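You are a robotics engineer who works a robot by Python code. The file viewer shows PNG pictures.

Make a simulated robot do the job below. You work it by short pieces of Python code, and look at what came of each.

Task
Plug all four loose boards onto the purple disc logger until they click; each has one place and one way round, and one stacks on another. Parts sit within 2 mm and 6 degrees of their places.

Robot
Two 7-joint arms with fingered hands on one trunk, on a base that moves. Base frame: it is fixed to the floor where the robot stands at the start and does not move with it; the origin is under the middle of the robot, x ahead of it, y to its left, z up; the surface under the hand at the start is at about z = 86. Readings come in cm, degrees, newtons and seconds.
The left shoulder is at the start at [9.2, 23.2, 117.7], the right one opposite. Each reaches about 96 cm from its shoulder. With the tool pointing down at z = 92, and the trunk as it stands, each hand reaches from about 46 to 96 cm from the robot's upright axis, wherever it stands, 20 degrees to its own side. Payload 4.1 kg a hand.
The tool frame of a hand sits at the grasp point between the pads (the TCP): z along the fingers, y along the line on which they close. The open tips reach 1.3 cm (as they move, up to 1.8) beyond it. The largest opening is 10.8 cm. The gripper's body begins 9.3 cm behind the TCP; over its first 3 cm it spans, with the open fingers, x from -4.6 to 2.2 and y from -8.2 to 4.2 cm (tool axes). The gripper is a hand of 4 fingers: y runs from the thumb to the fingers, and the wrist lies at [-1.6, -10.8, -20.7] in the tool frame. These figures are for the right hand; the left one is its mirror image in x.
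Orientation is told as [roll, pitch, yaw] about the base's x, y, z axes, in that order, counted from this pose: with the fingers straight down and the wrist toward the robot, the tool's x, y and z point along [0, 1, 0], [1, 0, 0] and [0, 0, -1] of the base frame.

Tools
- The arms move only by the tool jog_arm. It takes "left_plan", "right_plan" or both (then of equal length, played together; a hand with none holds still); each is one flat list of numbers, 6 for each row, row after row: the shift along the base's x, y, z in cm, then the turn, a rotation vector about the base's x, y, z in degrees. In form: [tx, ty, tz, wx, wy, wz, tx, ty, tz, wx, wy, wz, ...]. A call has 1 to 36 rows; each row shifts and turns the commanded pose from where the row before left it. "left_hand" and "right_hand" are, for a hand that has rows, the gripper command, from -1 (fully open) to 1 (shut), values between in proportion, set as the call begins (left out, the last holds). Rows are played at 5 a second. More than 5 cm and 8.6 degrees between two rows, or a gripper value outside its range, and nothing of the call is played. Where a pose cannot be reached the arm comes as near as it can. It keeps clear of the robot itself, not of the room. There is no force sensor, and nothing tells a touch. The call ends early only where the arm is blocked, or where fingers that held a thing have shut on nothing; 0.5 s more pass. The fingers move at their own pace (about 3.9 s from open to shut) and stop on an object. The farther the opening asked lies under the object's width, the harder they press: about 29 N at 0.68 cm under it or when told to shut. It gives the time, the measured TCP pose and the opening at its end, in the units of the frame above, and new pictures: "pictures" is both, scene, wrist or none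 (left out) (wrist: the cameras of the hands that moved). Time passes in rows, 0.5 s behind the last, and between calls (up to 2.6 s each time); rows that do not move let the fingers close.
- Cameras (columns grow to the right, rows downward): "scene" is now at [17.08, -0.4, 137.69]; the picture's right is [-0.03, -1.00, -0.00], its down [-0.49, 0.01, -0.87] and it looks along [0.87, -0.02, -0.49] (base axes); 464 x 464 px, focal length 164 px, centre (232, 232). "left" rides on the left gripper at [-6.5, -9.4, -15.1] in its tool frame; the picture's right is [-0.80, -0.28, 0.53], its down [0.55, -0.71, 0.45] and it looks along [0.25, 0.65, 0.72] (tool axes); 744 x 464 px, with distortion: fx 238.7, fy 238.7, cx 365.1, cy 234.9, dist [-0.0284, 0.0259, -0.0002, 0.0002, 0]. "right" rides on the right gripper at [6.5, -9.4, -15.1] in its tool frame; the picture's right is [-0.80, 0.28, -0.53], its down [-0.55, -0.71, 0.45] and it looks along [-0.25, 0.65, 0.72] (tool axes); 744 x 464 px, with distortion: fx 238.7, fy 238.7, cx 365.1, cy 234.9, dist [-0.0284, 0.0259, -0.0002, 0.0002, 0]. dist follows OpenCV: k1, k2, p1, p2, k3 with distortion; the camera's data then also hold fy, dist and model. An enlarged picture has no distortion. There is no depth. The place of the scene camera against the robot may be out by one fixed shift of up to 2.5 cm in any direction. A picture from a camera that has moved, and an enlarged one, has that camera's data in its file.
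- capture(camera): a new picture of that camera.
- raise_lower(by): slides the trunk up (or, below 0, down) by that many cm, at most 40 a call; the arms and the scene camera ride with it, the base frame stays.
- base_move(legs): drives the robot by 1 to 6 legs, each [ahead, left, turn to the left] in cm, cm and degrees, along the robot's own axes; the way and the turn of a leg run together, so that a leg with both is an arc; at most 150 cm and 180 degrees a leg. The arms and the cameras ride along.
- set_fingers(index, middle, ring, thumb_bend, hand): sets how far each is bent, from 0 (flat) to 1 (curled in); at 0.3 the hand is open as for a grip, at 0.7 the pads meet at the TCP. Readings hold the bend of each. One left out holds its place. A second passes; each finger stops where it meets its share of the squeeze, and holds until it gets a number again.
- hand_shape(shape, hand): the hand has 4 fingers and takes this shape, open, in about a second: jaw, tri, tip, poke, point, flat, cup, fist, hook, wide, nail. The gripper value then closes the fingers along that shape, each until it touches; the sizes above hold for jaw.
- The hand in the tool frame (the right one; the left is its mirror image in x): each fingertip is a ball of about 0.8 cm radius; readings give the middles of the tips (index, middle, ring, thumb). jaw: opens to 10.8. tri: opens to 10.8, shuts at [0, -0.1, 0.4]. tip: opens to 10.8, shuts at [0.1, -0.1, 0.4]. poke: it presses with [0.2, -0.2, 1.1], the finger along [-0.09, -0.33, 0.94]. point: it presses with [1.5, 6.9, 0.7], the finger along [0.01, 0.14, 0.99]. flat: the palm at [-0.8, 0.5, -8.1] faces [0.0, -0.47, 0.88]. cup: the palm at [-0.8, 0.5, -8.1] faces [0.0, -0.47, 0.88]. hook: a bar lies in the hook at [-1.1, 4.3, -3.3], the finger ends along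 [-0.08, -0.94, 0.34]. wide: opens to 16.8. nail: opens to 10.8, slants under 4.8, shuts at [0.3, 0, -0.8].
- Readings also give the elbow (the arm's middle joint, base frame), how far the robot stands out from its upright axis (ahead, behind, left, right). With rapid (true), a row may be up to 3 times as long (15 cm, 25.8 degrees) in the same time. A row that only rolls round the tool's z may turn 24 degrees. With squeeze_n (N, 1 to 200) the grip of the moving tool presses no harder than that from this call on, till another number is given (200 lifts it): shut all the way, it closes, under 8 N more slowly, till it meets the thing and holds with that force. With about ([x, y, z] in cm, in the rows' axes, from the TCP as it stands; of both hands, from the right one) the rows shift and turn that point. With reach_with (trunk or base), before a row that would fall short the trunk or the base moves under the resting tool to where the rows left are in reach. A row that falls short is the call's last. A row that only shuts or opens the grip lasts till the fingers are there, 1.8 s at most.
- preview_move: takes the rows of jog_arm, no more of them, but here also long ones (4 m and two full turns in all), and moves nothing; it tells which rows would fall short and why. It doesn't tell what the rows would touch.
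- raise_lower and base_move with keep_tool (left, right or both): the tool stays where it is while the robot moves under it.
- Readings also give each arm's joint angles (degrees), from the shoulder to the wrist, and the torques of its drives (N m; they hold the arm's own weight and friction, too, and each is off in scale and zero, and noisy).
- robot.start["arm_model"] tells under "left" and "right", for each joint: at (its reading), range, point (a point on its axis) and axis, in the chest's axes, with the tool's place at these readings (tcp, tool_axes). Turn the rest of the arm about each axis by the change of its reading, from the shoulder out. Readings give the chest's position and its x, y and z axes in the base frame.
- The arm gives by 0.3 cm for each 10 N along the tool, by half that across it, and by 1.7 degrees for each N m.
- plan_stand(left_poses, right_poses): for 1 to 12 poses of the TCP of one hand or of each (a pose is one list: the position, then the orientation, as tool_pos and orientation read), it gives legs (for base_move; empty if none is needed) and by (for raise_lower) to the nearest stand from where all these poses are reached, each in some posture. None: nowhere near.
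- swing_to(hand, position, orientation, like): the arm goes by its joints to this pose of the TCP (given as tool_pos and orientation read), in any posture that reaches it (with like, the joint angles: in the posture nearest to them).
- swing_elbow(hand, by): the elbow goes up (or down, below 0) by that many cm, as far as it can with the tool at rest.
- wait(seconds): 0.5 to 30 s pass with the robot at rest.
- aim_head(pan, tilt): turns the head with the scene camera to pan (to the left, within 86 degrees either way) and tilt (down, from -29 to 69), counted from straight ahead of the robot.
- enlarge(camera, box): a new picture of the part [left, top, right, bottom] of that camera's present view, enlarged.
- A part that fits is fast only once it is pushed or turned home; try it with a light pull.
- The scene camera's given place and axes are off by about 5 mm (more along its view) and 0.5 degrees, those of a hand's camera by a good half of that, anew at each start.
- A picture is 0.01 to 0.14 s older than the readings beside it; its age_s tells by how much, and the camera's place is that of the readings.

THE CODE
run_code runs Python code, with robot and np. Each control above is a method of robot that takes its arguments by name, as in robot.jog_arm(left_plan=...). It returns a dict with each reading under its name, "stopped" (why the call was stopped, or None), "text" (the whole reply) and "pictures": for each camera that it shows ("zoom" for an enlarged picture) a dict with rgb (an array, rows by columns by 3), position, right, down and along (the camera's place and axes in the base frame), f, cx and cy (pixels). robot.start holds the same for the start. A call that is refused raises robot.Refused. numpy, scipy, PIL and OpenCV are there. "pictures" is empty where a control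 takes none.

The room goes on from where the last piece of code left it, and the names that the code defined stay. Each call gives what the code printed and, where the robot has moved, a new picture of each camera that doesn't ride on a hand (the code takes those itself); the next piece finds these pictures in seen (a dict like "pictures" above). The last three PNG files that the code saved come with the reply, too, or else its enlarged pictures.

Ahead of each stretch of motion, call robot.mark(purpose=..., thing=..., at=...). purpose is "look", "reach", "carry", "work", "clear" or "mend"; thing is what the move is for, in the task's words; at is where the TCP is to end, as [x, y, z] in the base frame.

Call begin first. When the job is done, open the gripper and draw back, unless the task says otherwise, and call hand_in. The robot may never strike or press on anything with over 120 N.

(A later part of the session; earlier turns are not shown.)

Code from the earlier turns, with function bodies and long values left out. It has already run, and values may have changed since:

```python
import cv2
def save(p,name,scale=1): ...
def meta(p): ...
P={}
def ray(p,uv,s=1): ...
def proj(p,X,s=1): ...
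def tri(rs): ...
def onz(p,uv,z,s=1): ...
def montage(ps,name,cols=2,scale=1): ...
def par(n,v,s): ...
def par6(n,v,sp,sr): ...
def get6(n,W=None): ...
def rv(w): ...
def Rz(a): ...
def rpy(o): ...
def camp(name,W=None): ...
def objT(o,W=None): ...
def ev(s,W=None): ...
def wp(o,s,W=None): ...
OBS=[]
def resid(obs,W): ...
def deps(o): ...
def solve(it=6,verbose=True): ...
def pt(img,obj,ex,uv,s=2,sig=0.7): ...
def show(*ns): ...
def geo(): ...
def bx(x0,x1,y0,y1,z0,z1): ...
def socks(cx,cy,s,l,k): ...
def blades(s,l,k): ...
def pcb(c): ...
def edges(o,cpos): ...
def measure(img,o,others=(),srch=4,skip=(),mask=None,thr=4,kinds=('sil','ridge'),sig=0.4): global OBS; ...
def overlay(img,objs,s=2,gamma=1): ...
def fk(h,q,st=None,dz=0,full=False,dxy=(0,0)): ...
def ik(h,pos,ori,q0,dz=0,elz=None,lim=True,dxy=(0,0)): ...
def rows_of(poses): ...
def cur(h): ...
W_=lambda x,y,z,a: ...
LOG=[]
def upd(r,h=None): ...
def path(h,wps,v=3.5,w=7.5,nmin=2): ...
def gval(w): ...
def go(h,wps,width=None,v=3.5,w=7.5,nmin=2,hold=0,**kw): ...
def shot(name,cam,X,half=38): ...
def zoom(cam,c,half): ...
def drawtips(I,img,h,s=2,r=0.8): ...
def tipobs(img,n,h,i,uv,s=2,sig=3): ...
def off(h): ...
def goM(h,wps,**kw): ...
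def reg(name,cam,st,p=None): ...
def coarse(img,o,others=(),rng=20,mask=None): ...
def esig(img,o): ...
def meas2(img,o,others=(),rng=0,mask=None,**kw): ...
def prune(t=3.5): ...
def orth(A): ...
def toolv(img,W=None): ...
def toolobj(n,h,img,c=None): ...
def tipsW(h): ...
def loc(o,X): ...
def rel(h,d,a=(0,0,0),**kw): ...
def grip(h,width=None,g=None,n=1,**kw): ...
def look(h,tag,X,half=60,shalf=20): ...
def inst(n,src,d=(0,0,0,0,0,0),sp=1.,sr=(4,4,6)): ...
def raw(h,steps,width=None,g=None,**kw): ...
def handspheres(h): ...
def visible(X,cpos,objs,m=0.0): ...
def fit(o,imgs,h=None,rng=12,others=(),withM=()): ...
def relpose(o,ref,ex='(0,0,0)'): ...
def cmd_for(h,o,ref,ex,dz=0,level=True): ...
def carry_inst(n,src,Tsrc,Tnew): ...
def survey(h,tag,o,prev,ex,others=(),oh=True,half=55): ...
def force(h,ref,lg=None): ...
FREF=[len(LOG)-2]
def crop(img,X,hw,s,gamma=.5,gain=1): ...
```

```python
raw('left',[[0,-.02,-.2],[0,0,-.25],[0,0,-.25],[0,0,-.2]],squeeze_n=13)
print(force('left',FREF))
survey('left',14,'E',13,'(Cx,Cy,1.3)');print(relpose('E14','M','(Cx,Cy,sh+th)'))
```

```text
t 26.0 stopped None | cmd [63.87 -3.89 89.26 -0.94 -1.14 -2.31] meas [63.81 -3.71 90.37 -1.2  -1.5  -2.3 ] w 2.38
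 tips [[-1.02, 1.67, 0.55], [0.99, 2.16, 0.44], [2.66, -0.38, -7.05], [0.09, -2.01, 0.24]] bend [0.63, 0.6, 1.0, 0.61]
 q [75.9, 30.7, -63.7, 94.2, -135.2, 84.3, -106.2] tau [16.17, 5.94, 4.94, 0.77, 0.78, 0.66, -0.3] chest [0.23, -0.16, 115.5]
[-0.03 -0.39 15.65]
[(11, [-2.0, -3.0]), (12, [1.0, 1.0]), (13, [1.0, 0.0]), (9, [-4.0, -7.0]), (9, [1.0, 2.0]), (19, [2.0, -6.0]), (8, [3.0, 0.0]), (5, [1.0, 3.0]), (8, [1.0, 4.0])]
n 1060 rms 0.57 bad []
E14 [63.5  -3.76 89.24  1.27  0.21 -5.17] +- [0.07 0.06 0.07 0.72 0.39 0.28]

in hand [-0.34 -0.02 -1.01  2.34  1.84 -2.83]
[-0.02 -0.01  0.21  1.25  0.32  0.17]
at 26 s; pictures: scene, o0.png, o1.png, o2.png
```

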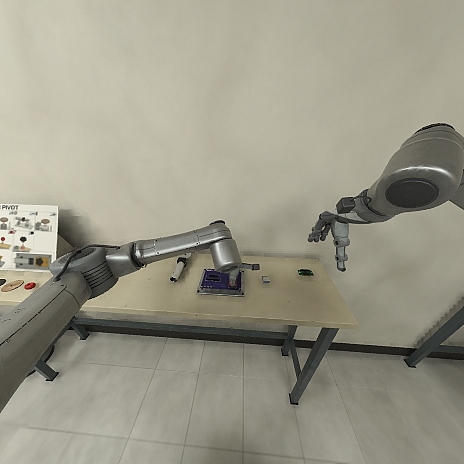

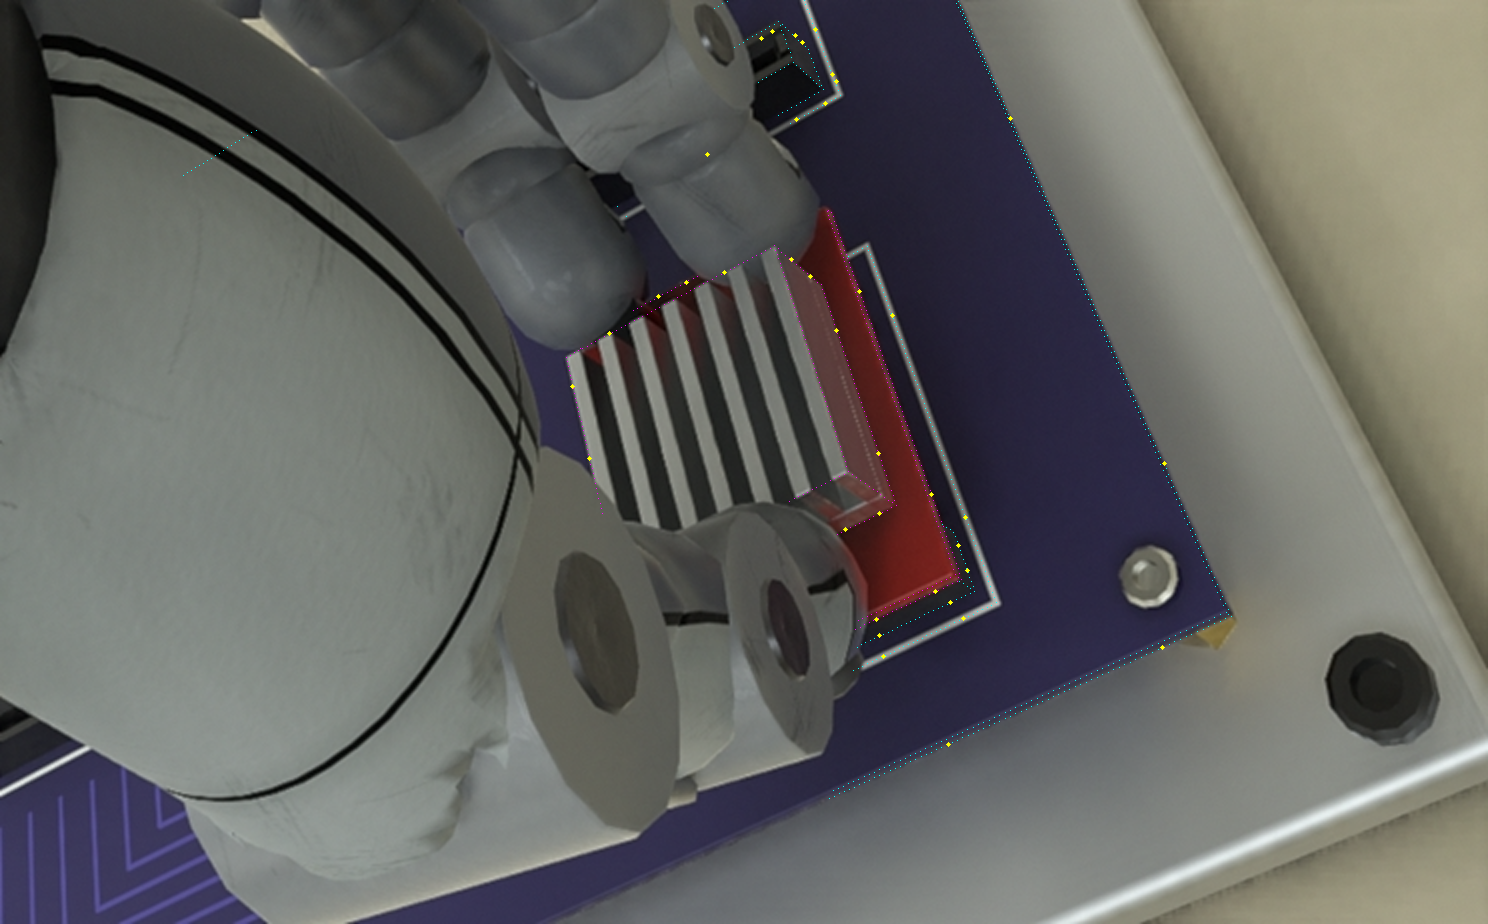

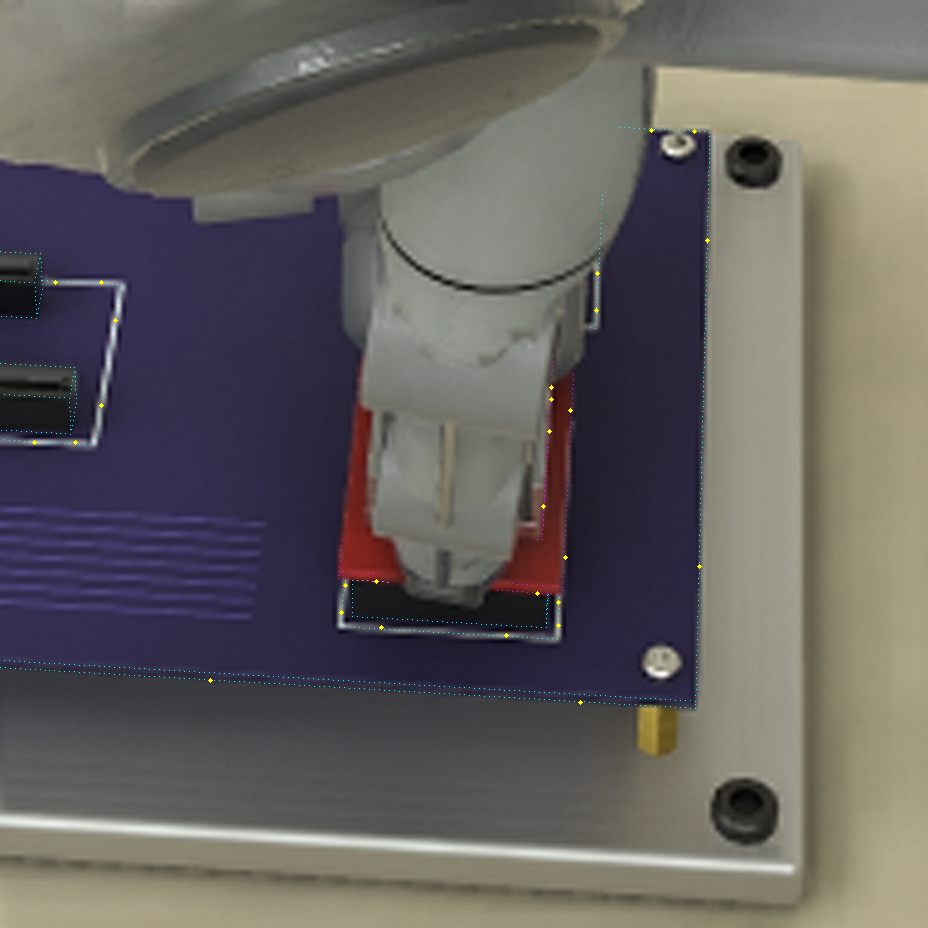

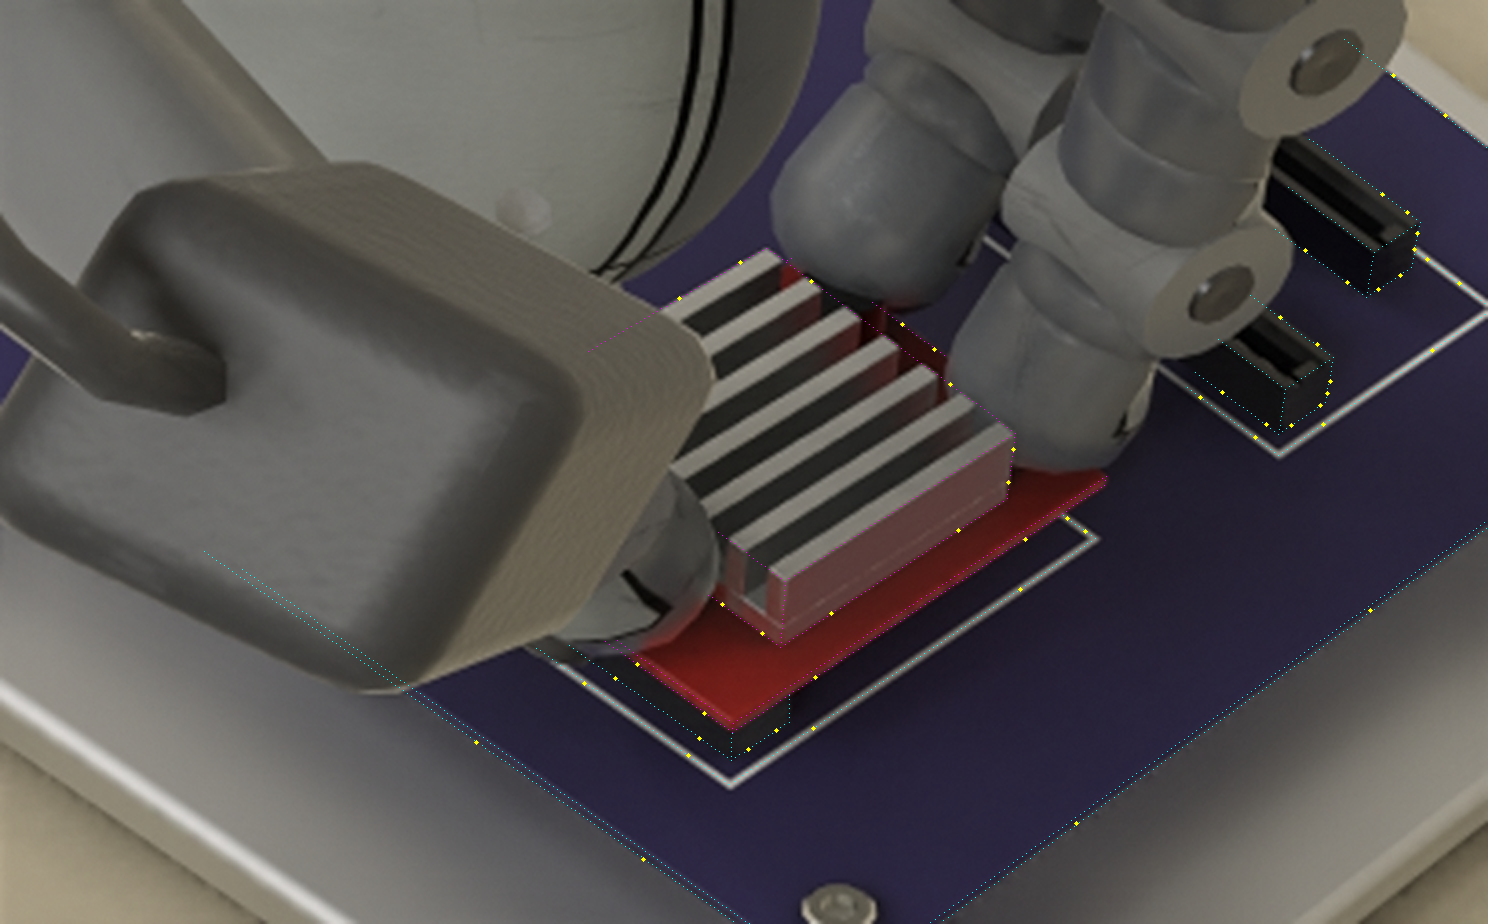

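```python
def drop(tags):
    ims={f'{c}{t}{m}' for t in tags for c in 'LRS' for m in ('','M')}
    OBS[:]=[o for o in OBS if o['img'] not in ims]
drop([11,12])
raw('left',[[0,0,-.2],[0,0,-.2],[0,0,-.2]])
print(force('left',FREF))
survey('left',15,'E',14,'(Cx,Cy,1.3)');print(relpose('E15','M','(Cx,Cy,sh+th)'))
```

```text
t 27.1 stopped None | cmd [63.87 -3.89 88.66 -0.94 -1.14 -2.31] meas [63.82 -3.71 90.33 -1.2  -1.5  -2.3 ] w 2.42
 tips [[-1.05, 1.73, 0.4], [0.99, 2.16, 0.44], [2.66, -0.38, -7.05], [0.09, -2.01, 0.24]] bend [0.63, 0.6, 1.0, 0.61]
 q [75.9, 30.6, -63.7, 93.9, -135.3, 83.9, -106.3] tau [10.22, 4.2, -0.25, -0.14, 1.14, 0.99, -0.38] chest [0.15, -0.2, 115.25]
[-1.32  0.87 28.39]
[(11, [-1.0, -1.0]), (12, [0.0, 1.0]), (12, [-2.0, 1.0]), (11, [-3.0, -4.0]), (9, [1.0, 2.0]), (19, [-5.0, -2.0]), (8, [2.0, 1.0]), (5, [0.0, 4.0]), (8, [0.0, 4.0])]
n 958 rms 0.56 bad []
E15 [63.5  -3.75 89.22  0.79 -0.06 -5.39] +- [0.07 0.06 0.07 0.7  0.38 0.27]

in hand [-0.36 -0.02 -0.99  1.92  1.63 -3.01]
[-0.03 -0.02  0.2   0.79  0.02 -0.06]
at 27 s; pictures: scene, o0.png, o1.png, o2.png
```

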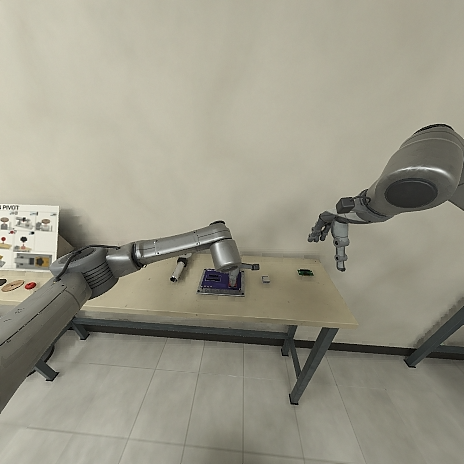

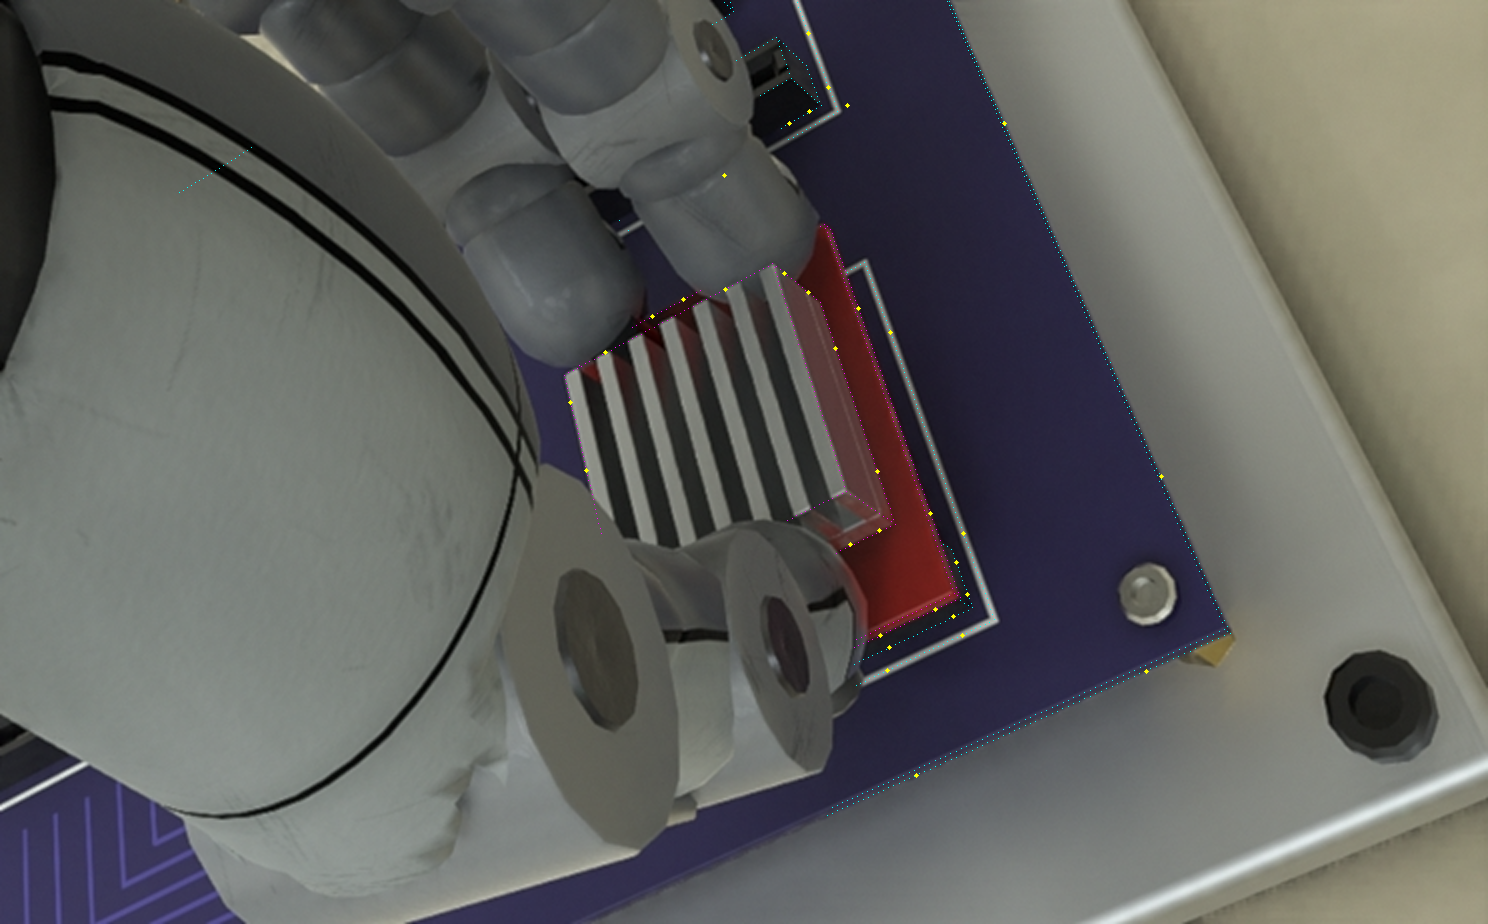

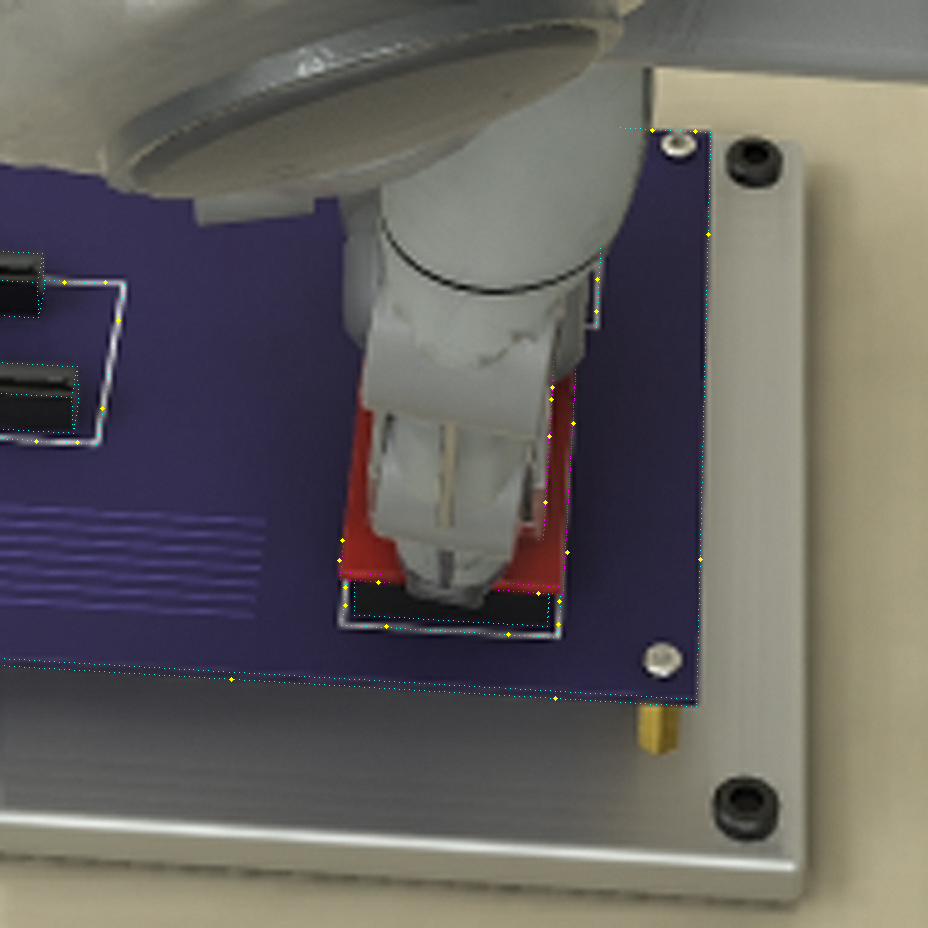

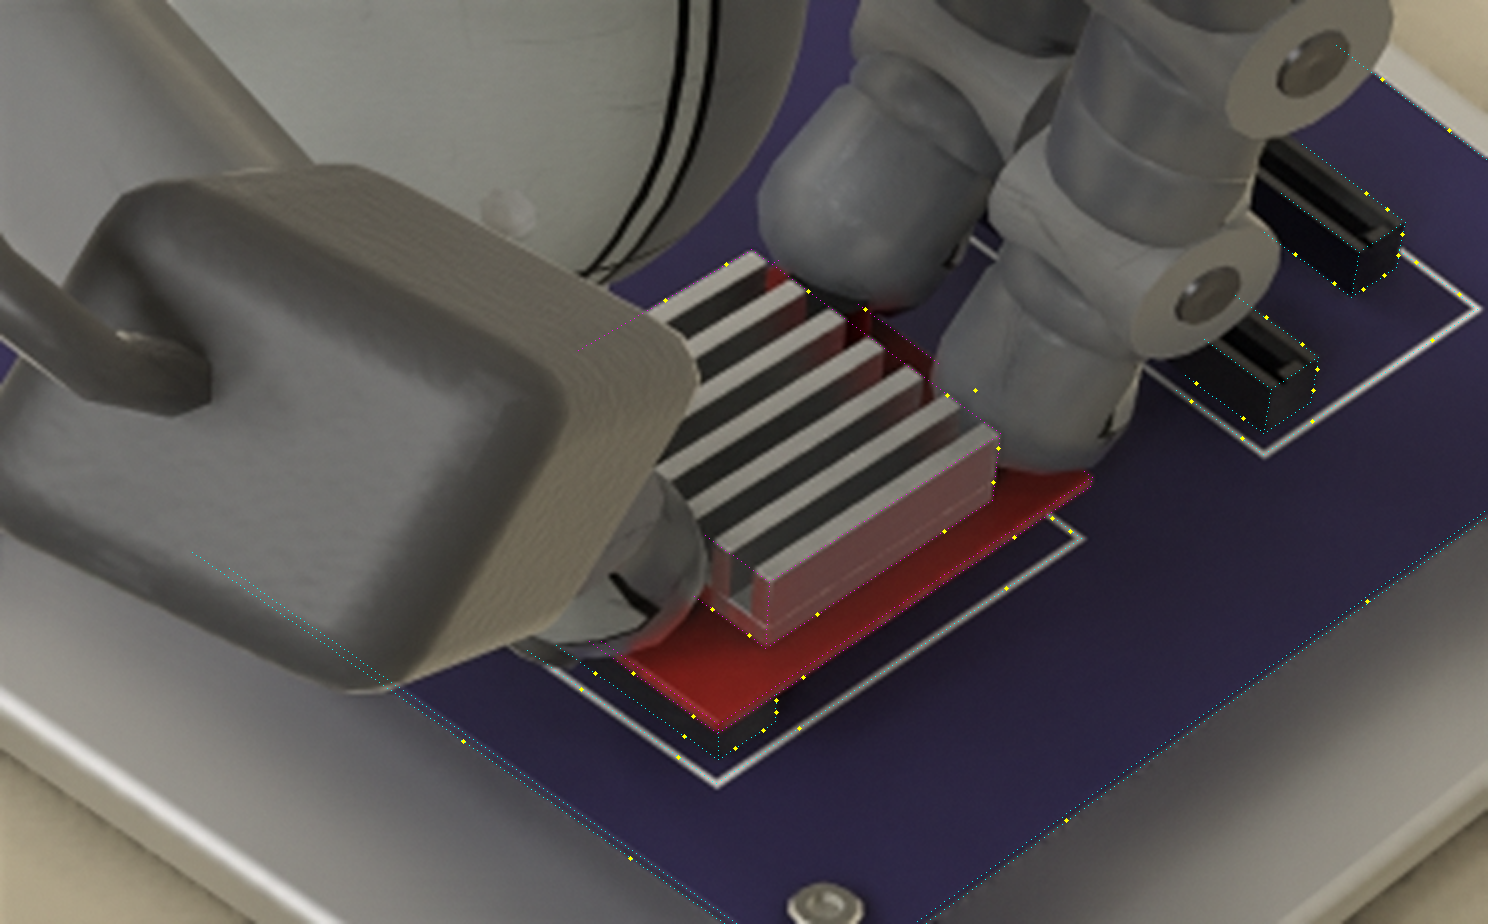

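```python
save(crop('L1_D',wp('D0','(-1,1,-.3)'),90,5,gain=1.3),'o0.png')
save(crop('L_green',wp('G0','(1,-1.5,-.3)'),75,6,gain=1.3),'o1.png')
print(P['L1_D']['position'],get6('D0'))
save(crop('S_blue',wp('U0','(-.9,1.4,-.5)'),50,9,gain=1.3),'o2.png')
```

```text
[ 53.21  31.78 107.69] [ 78.99   1.94  86.98   0.    -0.   -12.17]
at 27 s; pictures: o0.png, o1.png, o2.png
```

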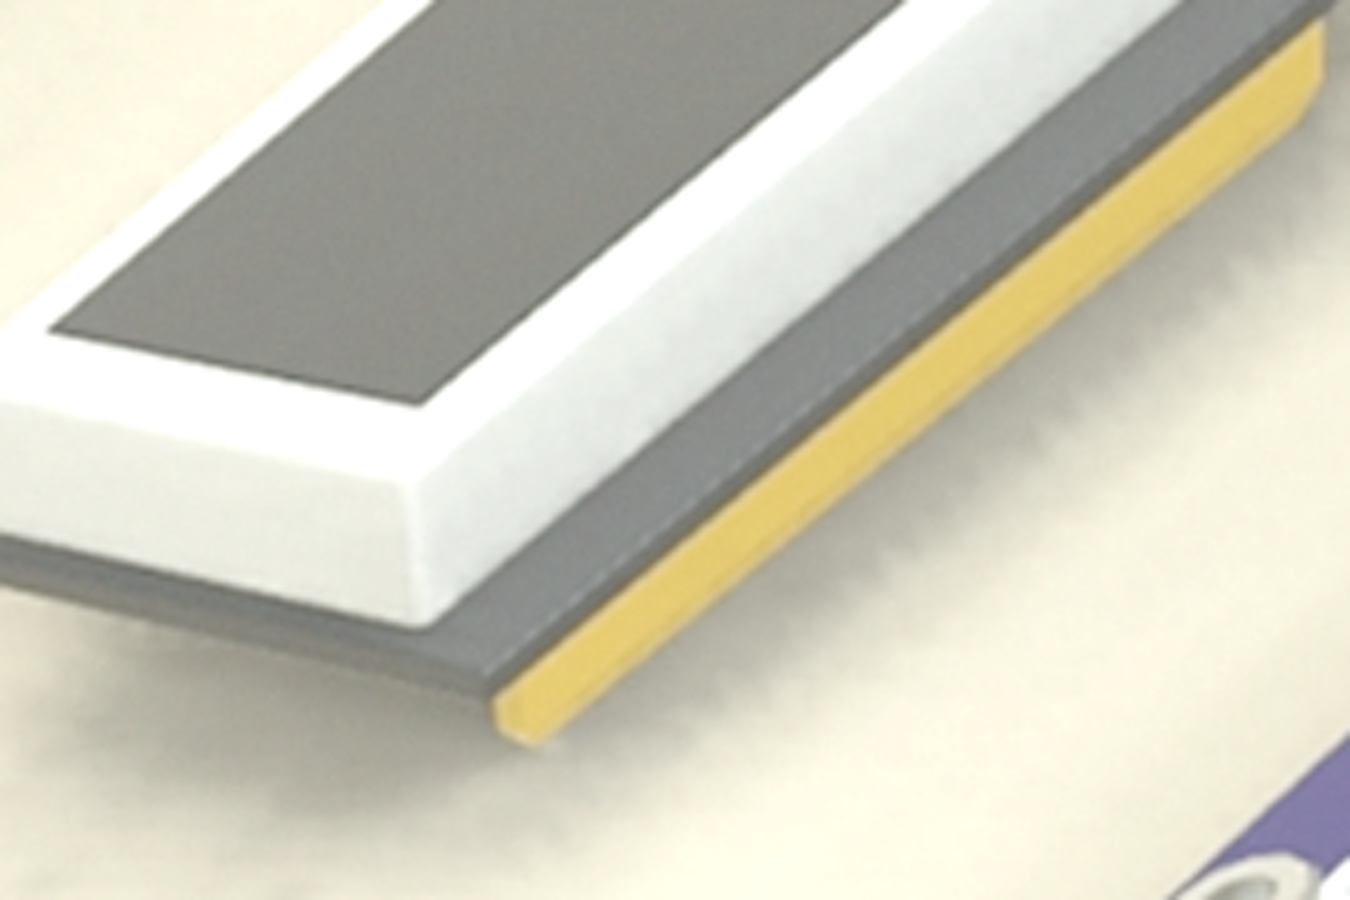

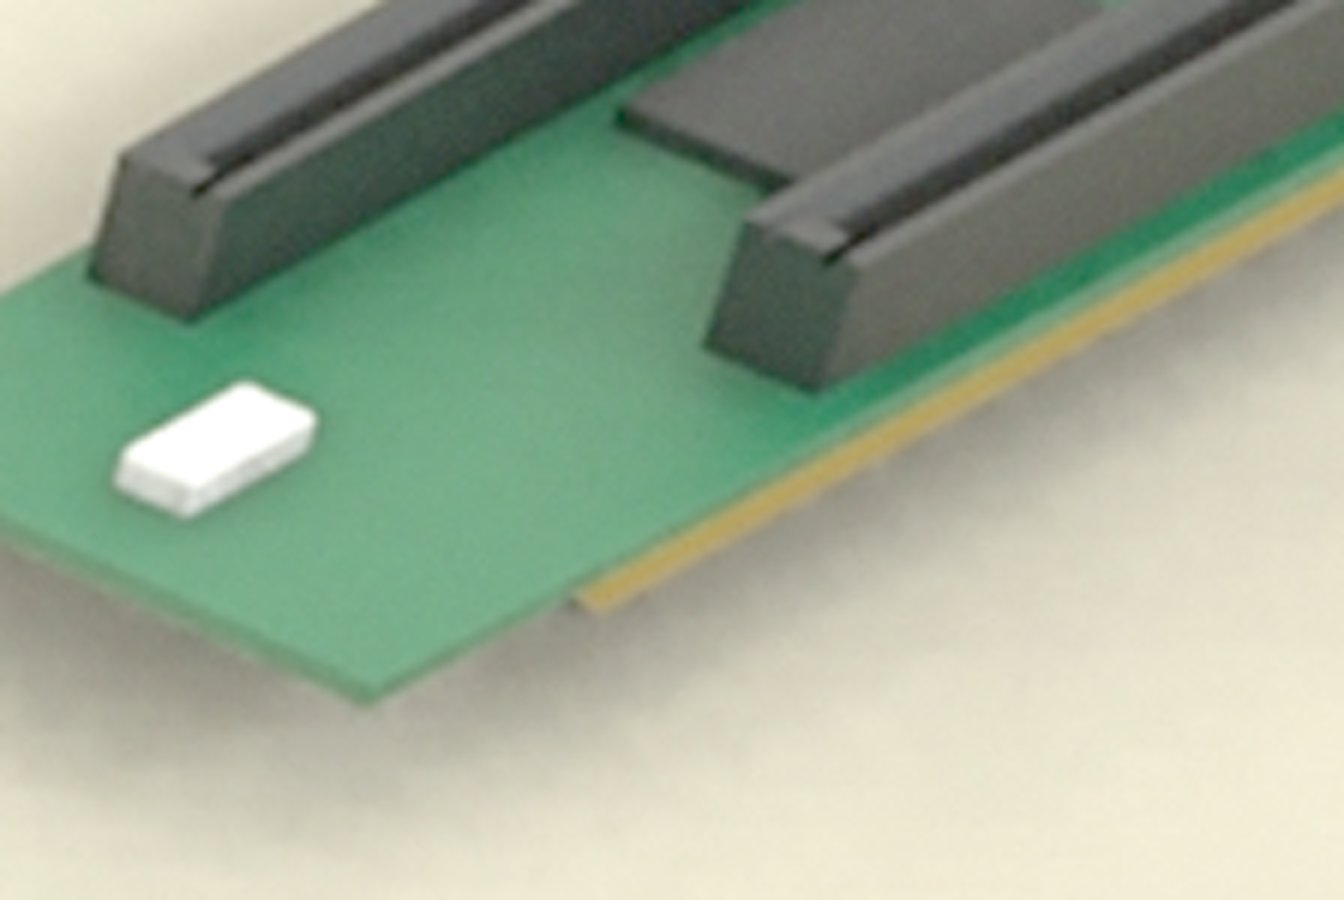

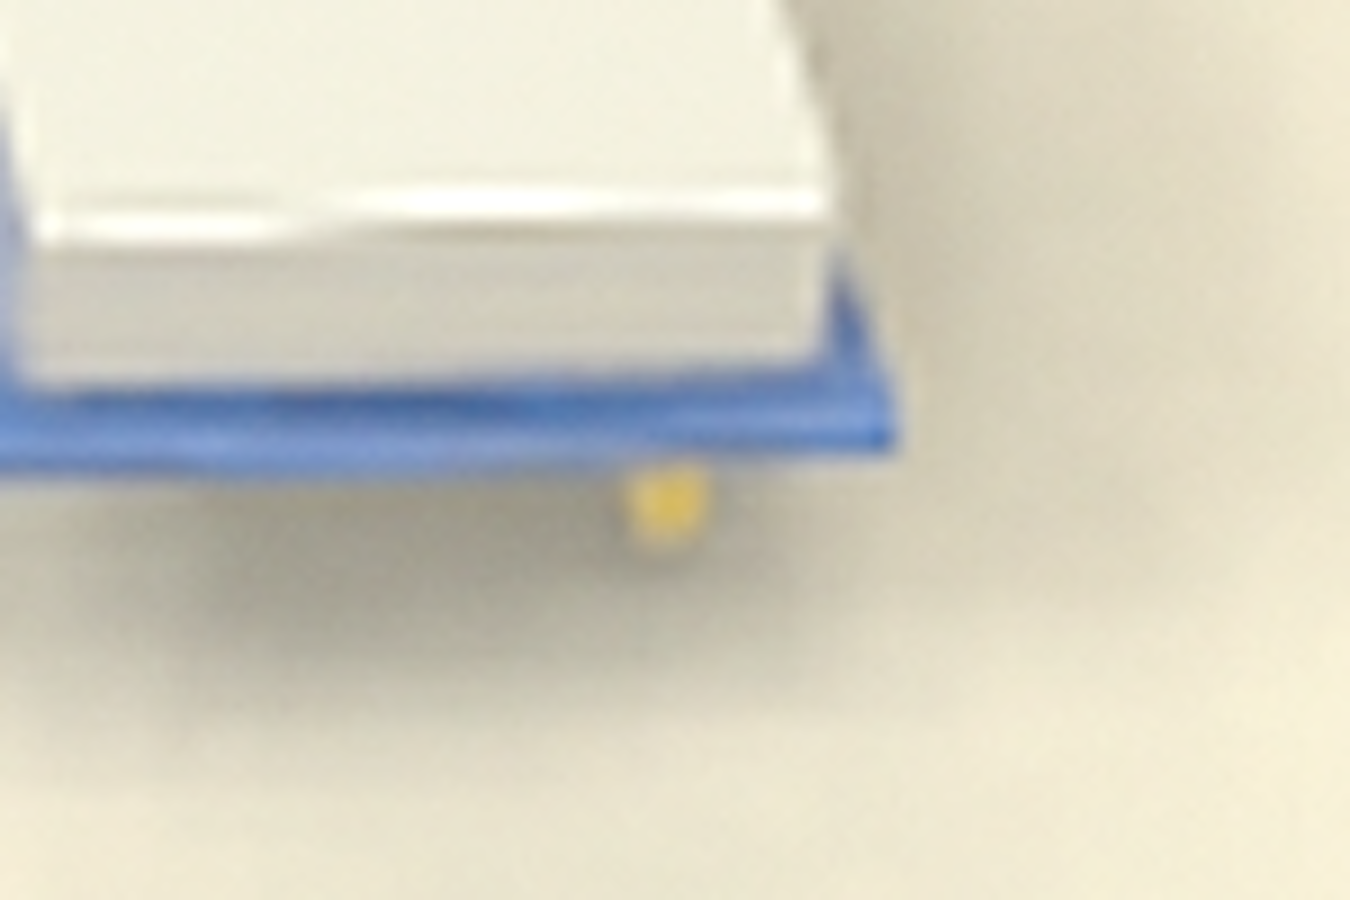

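```python
print('speck',tri([ray(camp(n),uv,2) for n,uv in [('S_red',(886,208)),('L1_tips',(956,207)),('S1_red',(761,423)),('S2_red',(772,322)),('L8',(792,102)),('L2_red',(748,33))]]))
print('speck',tri([ray(camp(n),uv,2) for n,uv in [('S_green',(835,760)),('L_green',(1443,457)),('R_green',(808,918))]]),tri([ray(camp(n),uv,2) for n,uv in [('S_green',(583,674)),('L_green',(1033,576)),('R_green',(674,716))]]),tri([ray(camp(n),uv,2) for n,uv in [('S_green',(405,74)),('L_green',(277,148)),('R_green',(1079,116))]]));show('G0')
raw('left',[[0,0,.6],[0,0,.6],[0,0,.3],[0,0,.2],[0,0,.15]])
print(force('left',FREF))
drop([13,14])
survey('left',16,'E',15,'(Cx,Cy,1.3)');print(relpose('E16','M','(Cx,Cy,sh+th)'))
```

```text
speck (array([68.94, 32.29, 86.12]), array([0.02, 0.02, 0.01, 0.02, 0.04, 0.03]))
speck (array([ 65.35, -40.32,  86.05]), array([0.03, 0.02, 0.04])) (array([ 67.03, -37.34,  86.06]), array([0.01, 0.01, 0.01])) (array([ 81.13, -40.48,  86.  ]), array([0.01, 0.01, 0.01]))
G0 [ 70.74 -36.83  86.98  -0.     0.   174.2 ] +- [0.09 0.08 0.07 0.02 0.02 0.15]

t 28.6 stopped None | cmd [63.87 -3.89 90.51 -0.94 -1.14 -2.31] meas [63.73 -3.81 90.5  -0.9  -1.1  -2.2 ] w 2.31
 tips [[-0.91, 1.56, 0.37], [0.85, 2.27, 0.46], [2.66, -0.38, -7.05], [0.08, -1.9, 0.28]] bend [0.64, 0.6, 1.0, 0.61]
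 q [76.5, 30.8, -63.8, 94.5, -134.7, 84.8, -106.0] tau [27.64, 7.82, 13.76, 2.73, -0.24, -0.24, -0.09] chest [0.64, -0.15, 115.42]
[ 0.95 -0.8  -6.33]
[(11, [2.0, -1.0]), (12, [1.0, 1.0]), (13, [-3.0, 1.0]), (12, [3.0, -2.0]), (9, [1.0, 2.0]), (20, [-9.0, -1.0]), (8, [-1.0, -2.0]), (5, [-2.0, 2.0]), (8, [3.0, 0.0])]
n 869 rms 0.57 bad []
E16 [63.51 -3.78 89.36  3.28  0.92 -5.78] +- [0.07 0.06 0.07 0.63 0.39 0.26]

in hand [-0.27 -0.03 -1.12  3.98  2.42 -3.45]
[-0.   -0.03  0.34  3.17  1.24 -0.39]
at 29 s; pictures: scene, o0.png, o1.png, o2.png
```

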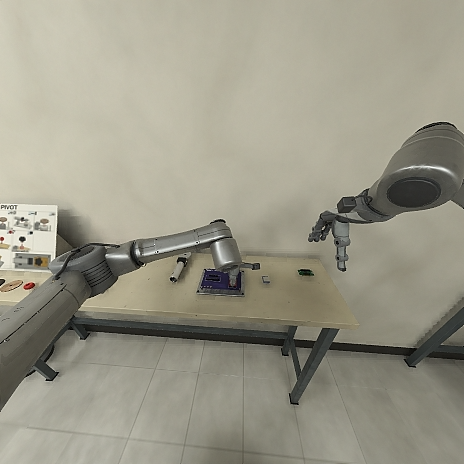

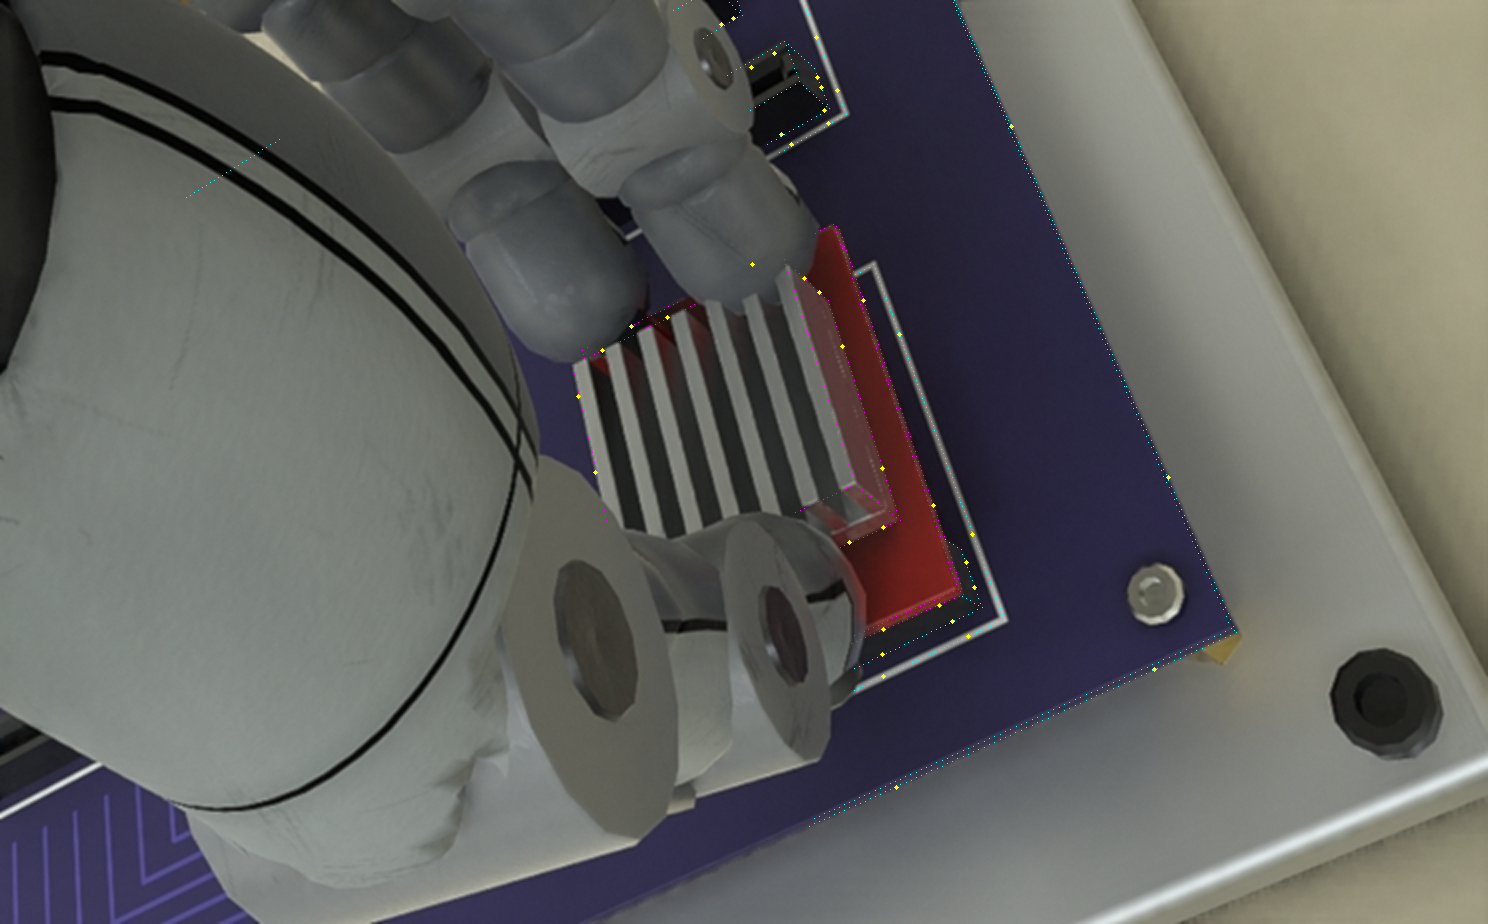

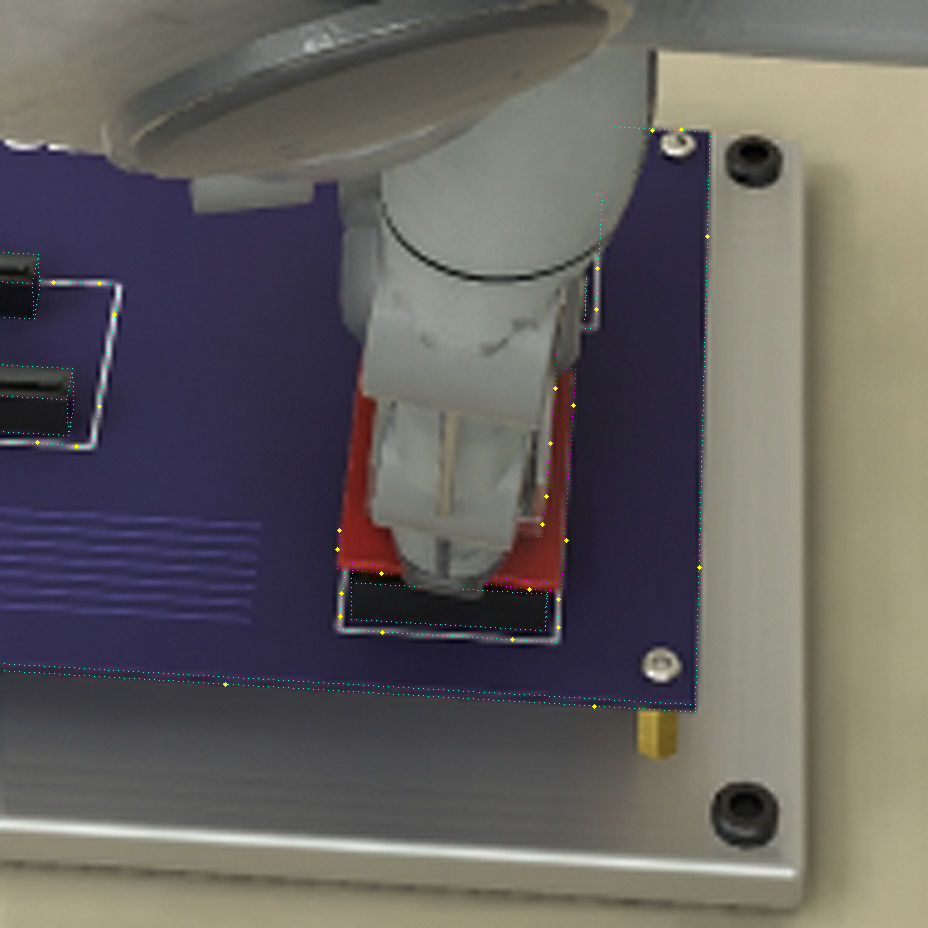

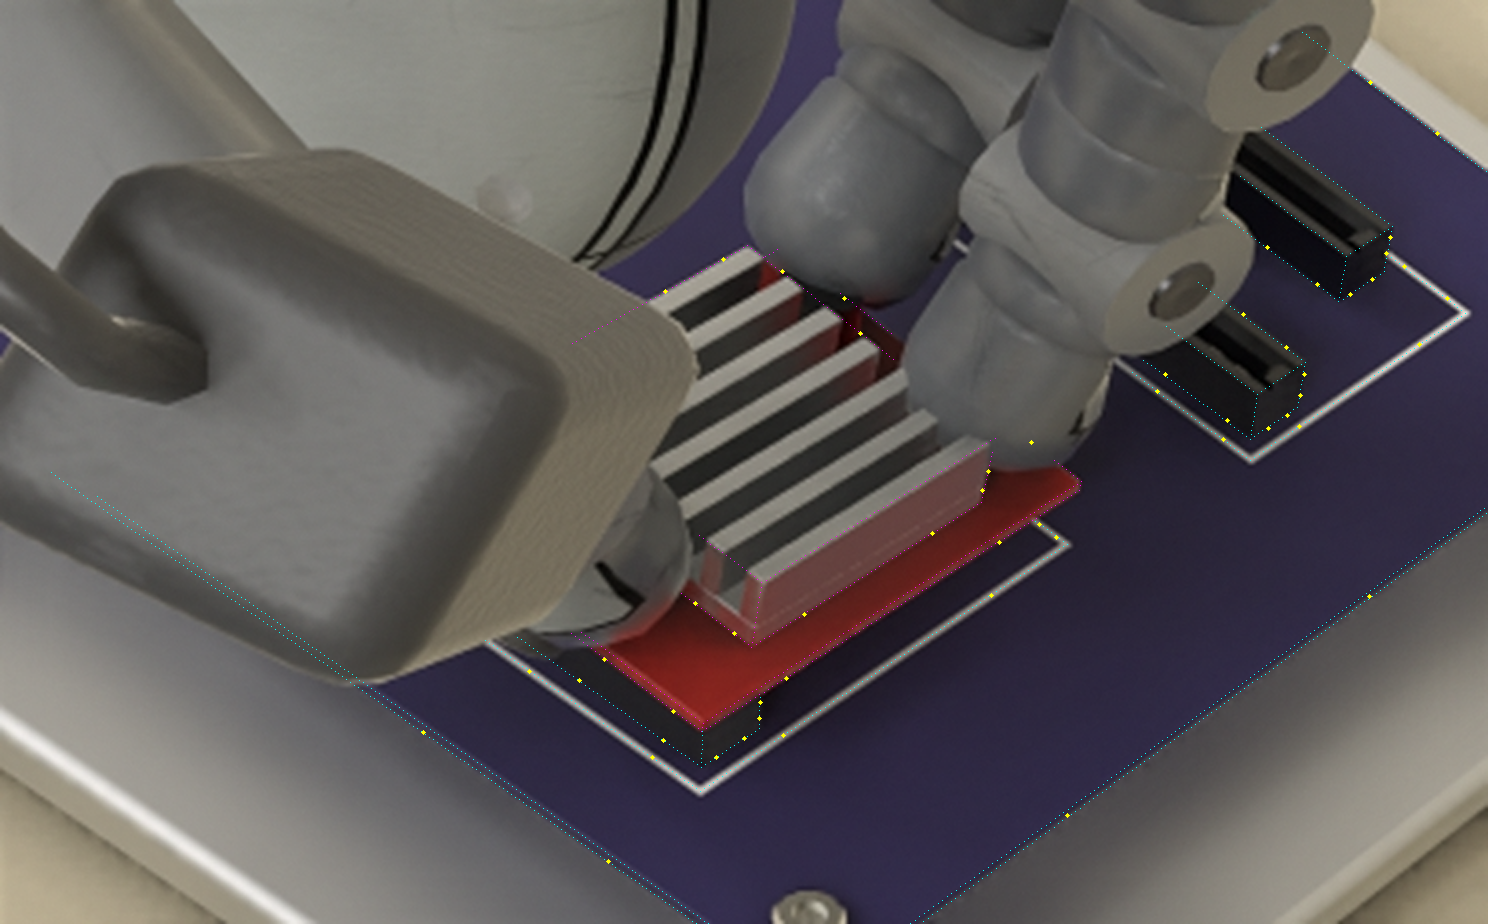

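```python
raw('left',[[0,0,-.12],[0,0,-.1]])
print(force('left',FREF))
survey('left',17,'E',16,'(Cx,Cy,1.3)');print(relpose('E17','M','(Cx,Cy,sh+th)'));show('T17')
import os
for f in ('o0.png','o1.png'): os.remove(f)
```

```text
t 29.5 stopped None | cmd [63.87 -3.89 90.29 -0.94 -1.14 -2.31] meas [63.75 -3.81 90.51 -0.9  -1.1  -2.2 ] w 2.28
 tips [[-0.91, 1.56, 0.37], [0.85, 2.27, 0.46], [2.66, -0.38, -7.05], [0.08, -1.9, 0.28]] bend [0.64, 0.6, 1.0, 0.61]
 q [76.5, 30.8, -63.8, 94.3, -134.6, 84.7, -106.1] tau [25.21, 6.34, 11.01, 1.54, 0.07, -0.04, -0.19] chest [0.45, -0.12, 115.44]
[-0.03 -0.24  0.67]
[(11, [2.0, -1.0]), (12, [1.0, 1.0]), (13, [-2.0, -1.0]), (11, [2.0, -4.0]), (9, [1.0, 2.0]), (18, [-4.0, -8.0]), (8, [-3.0, 1.0]), (5, [-3.0, 3.0]), (8, [-3.0, -2.0])]
n 964 rms 0.58 bad []
E17 [63.51 -3.78 89.37  3.46  1.09 -5.72] +- [0.07 0.06 0.07 0.61 0.39 0.26]

in hand [-0.28 -0.03 -1.11  4.14  2.6  -3.38]
[-0.   -0.03  0.35  3.33  1.43 -0.32]
T17 [63.78 -3.75 90.49 -0.92 -1.08 -2.27] +- [0.03 0.03 0.04 0.1  0.09 0.07]
at 29 s; pictures: scene, o2.png
```

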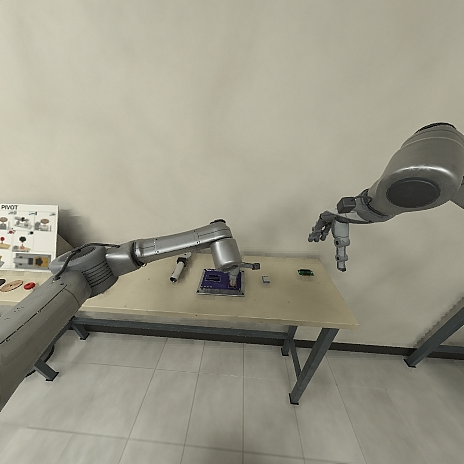

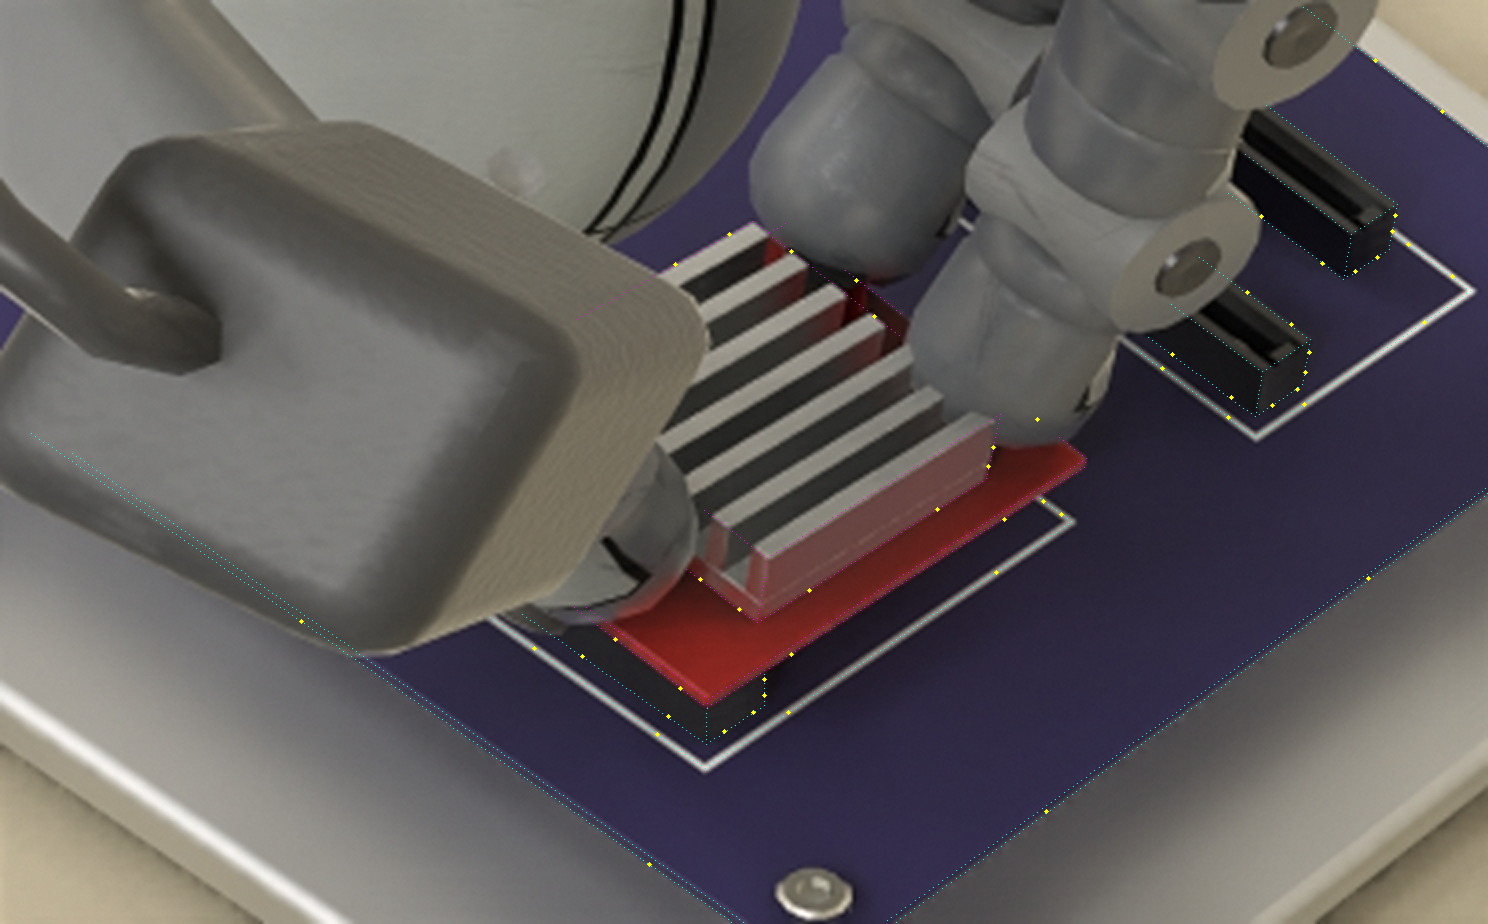

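```python
raw('left',[[0,0,.3],[0,0,.4],[0,0,.4],[0,0,.3]])
print(force('left',FREF));drop([16])
survey('left',18,'E',17,'(Cx,Cy,1.6)');print(relpose('E18','M','(Cx,Cy,sh+th)'));show('T18')
```

```text
t 30.8 stopped None | cmd [63.87 -3.89 91.69 -0.94 -1.14 -2.31] meas [63.82 -3.67 91.92 -0.9  -1.1  -2.2 ] w 2.28
 tips [[-0.91, 1.56, 0.37], [0.85, 2.27, 0.46], [2.66, -0.38, -7.05], [0.08, -1.9, 0.28]] bend [0.64, 0.6, 1.0, 0.61]
 q [77.6, 31.2, -63.2, 94.5, -133.3, 85.5, -106.5] tau [25.0, 7.36, 11.66, 2.01, -0.05, -0.1, -0.06] chest [0.48, -0.12, 115.43]
[ 0.15 -0.42 -0.74]
[(14, [0.0, 0.0]), (12, [1.0, 1.0]), (15, [-2.0, -1.0]), (14, [0.0, 0.0]), (10, [2.0, 2.0]), (21, [-5.0, -6.0]), (7, [1.0, 1.0]), (6, [0.0, 1.0]), (7, [0.0, 2.0])]
n 976 rms 0.56 bad []
E18 [63.54 -3.71 90.77  3.62  1.48 -5.65] +- [0.07 0.06 0.07 0.6  0.38 0.26]

in hand [-0.3  -0.03 -1.1   4.26  2.95 -3.28]
[ 0.02  0.03  1.75  3.46  1.82 -0.24]
T18 [63.82 -3.68 91.87 -0.9  -1.04 -2.29] +- [0.03 0.03 0.03 0.08 0.08 0.07]
at 31 s; pictures: scene, o0.png, o1.png, o2.png
```

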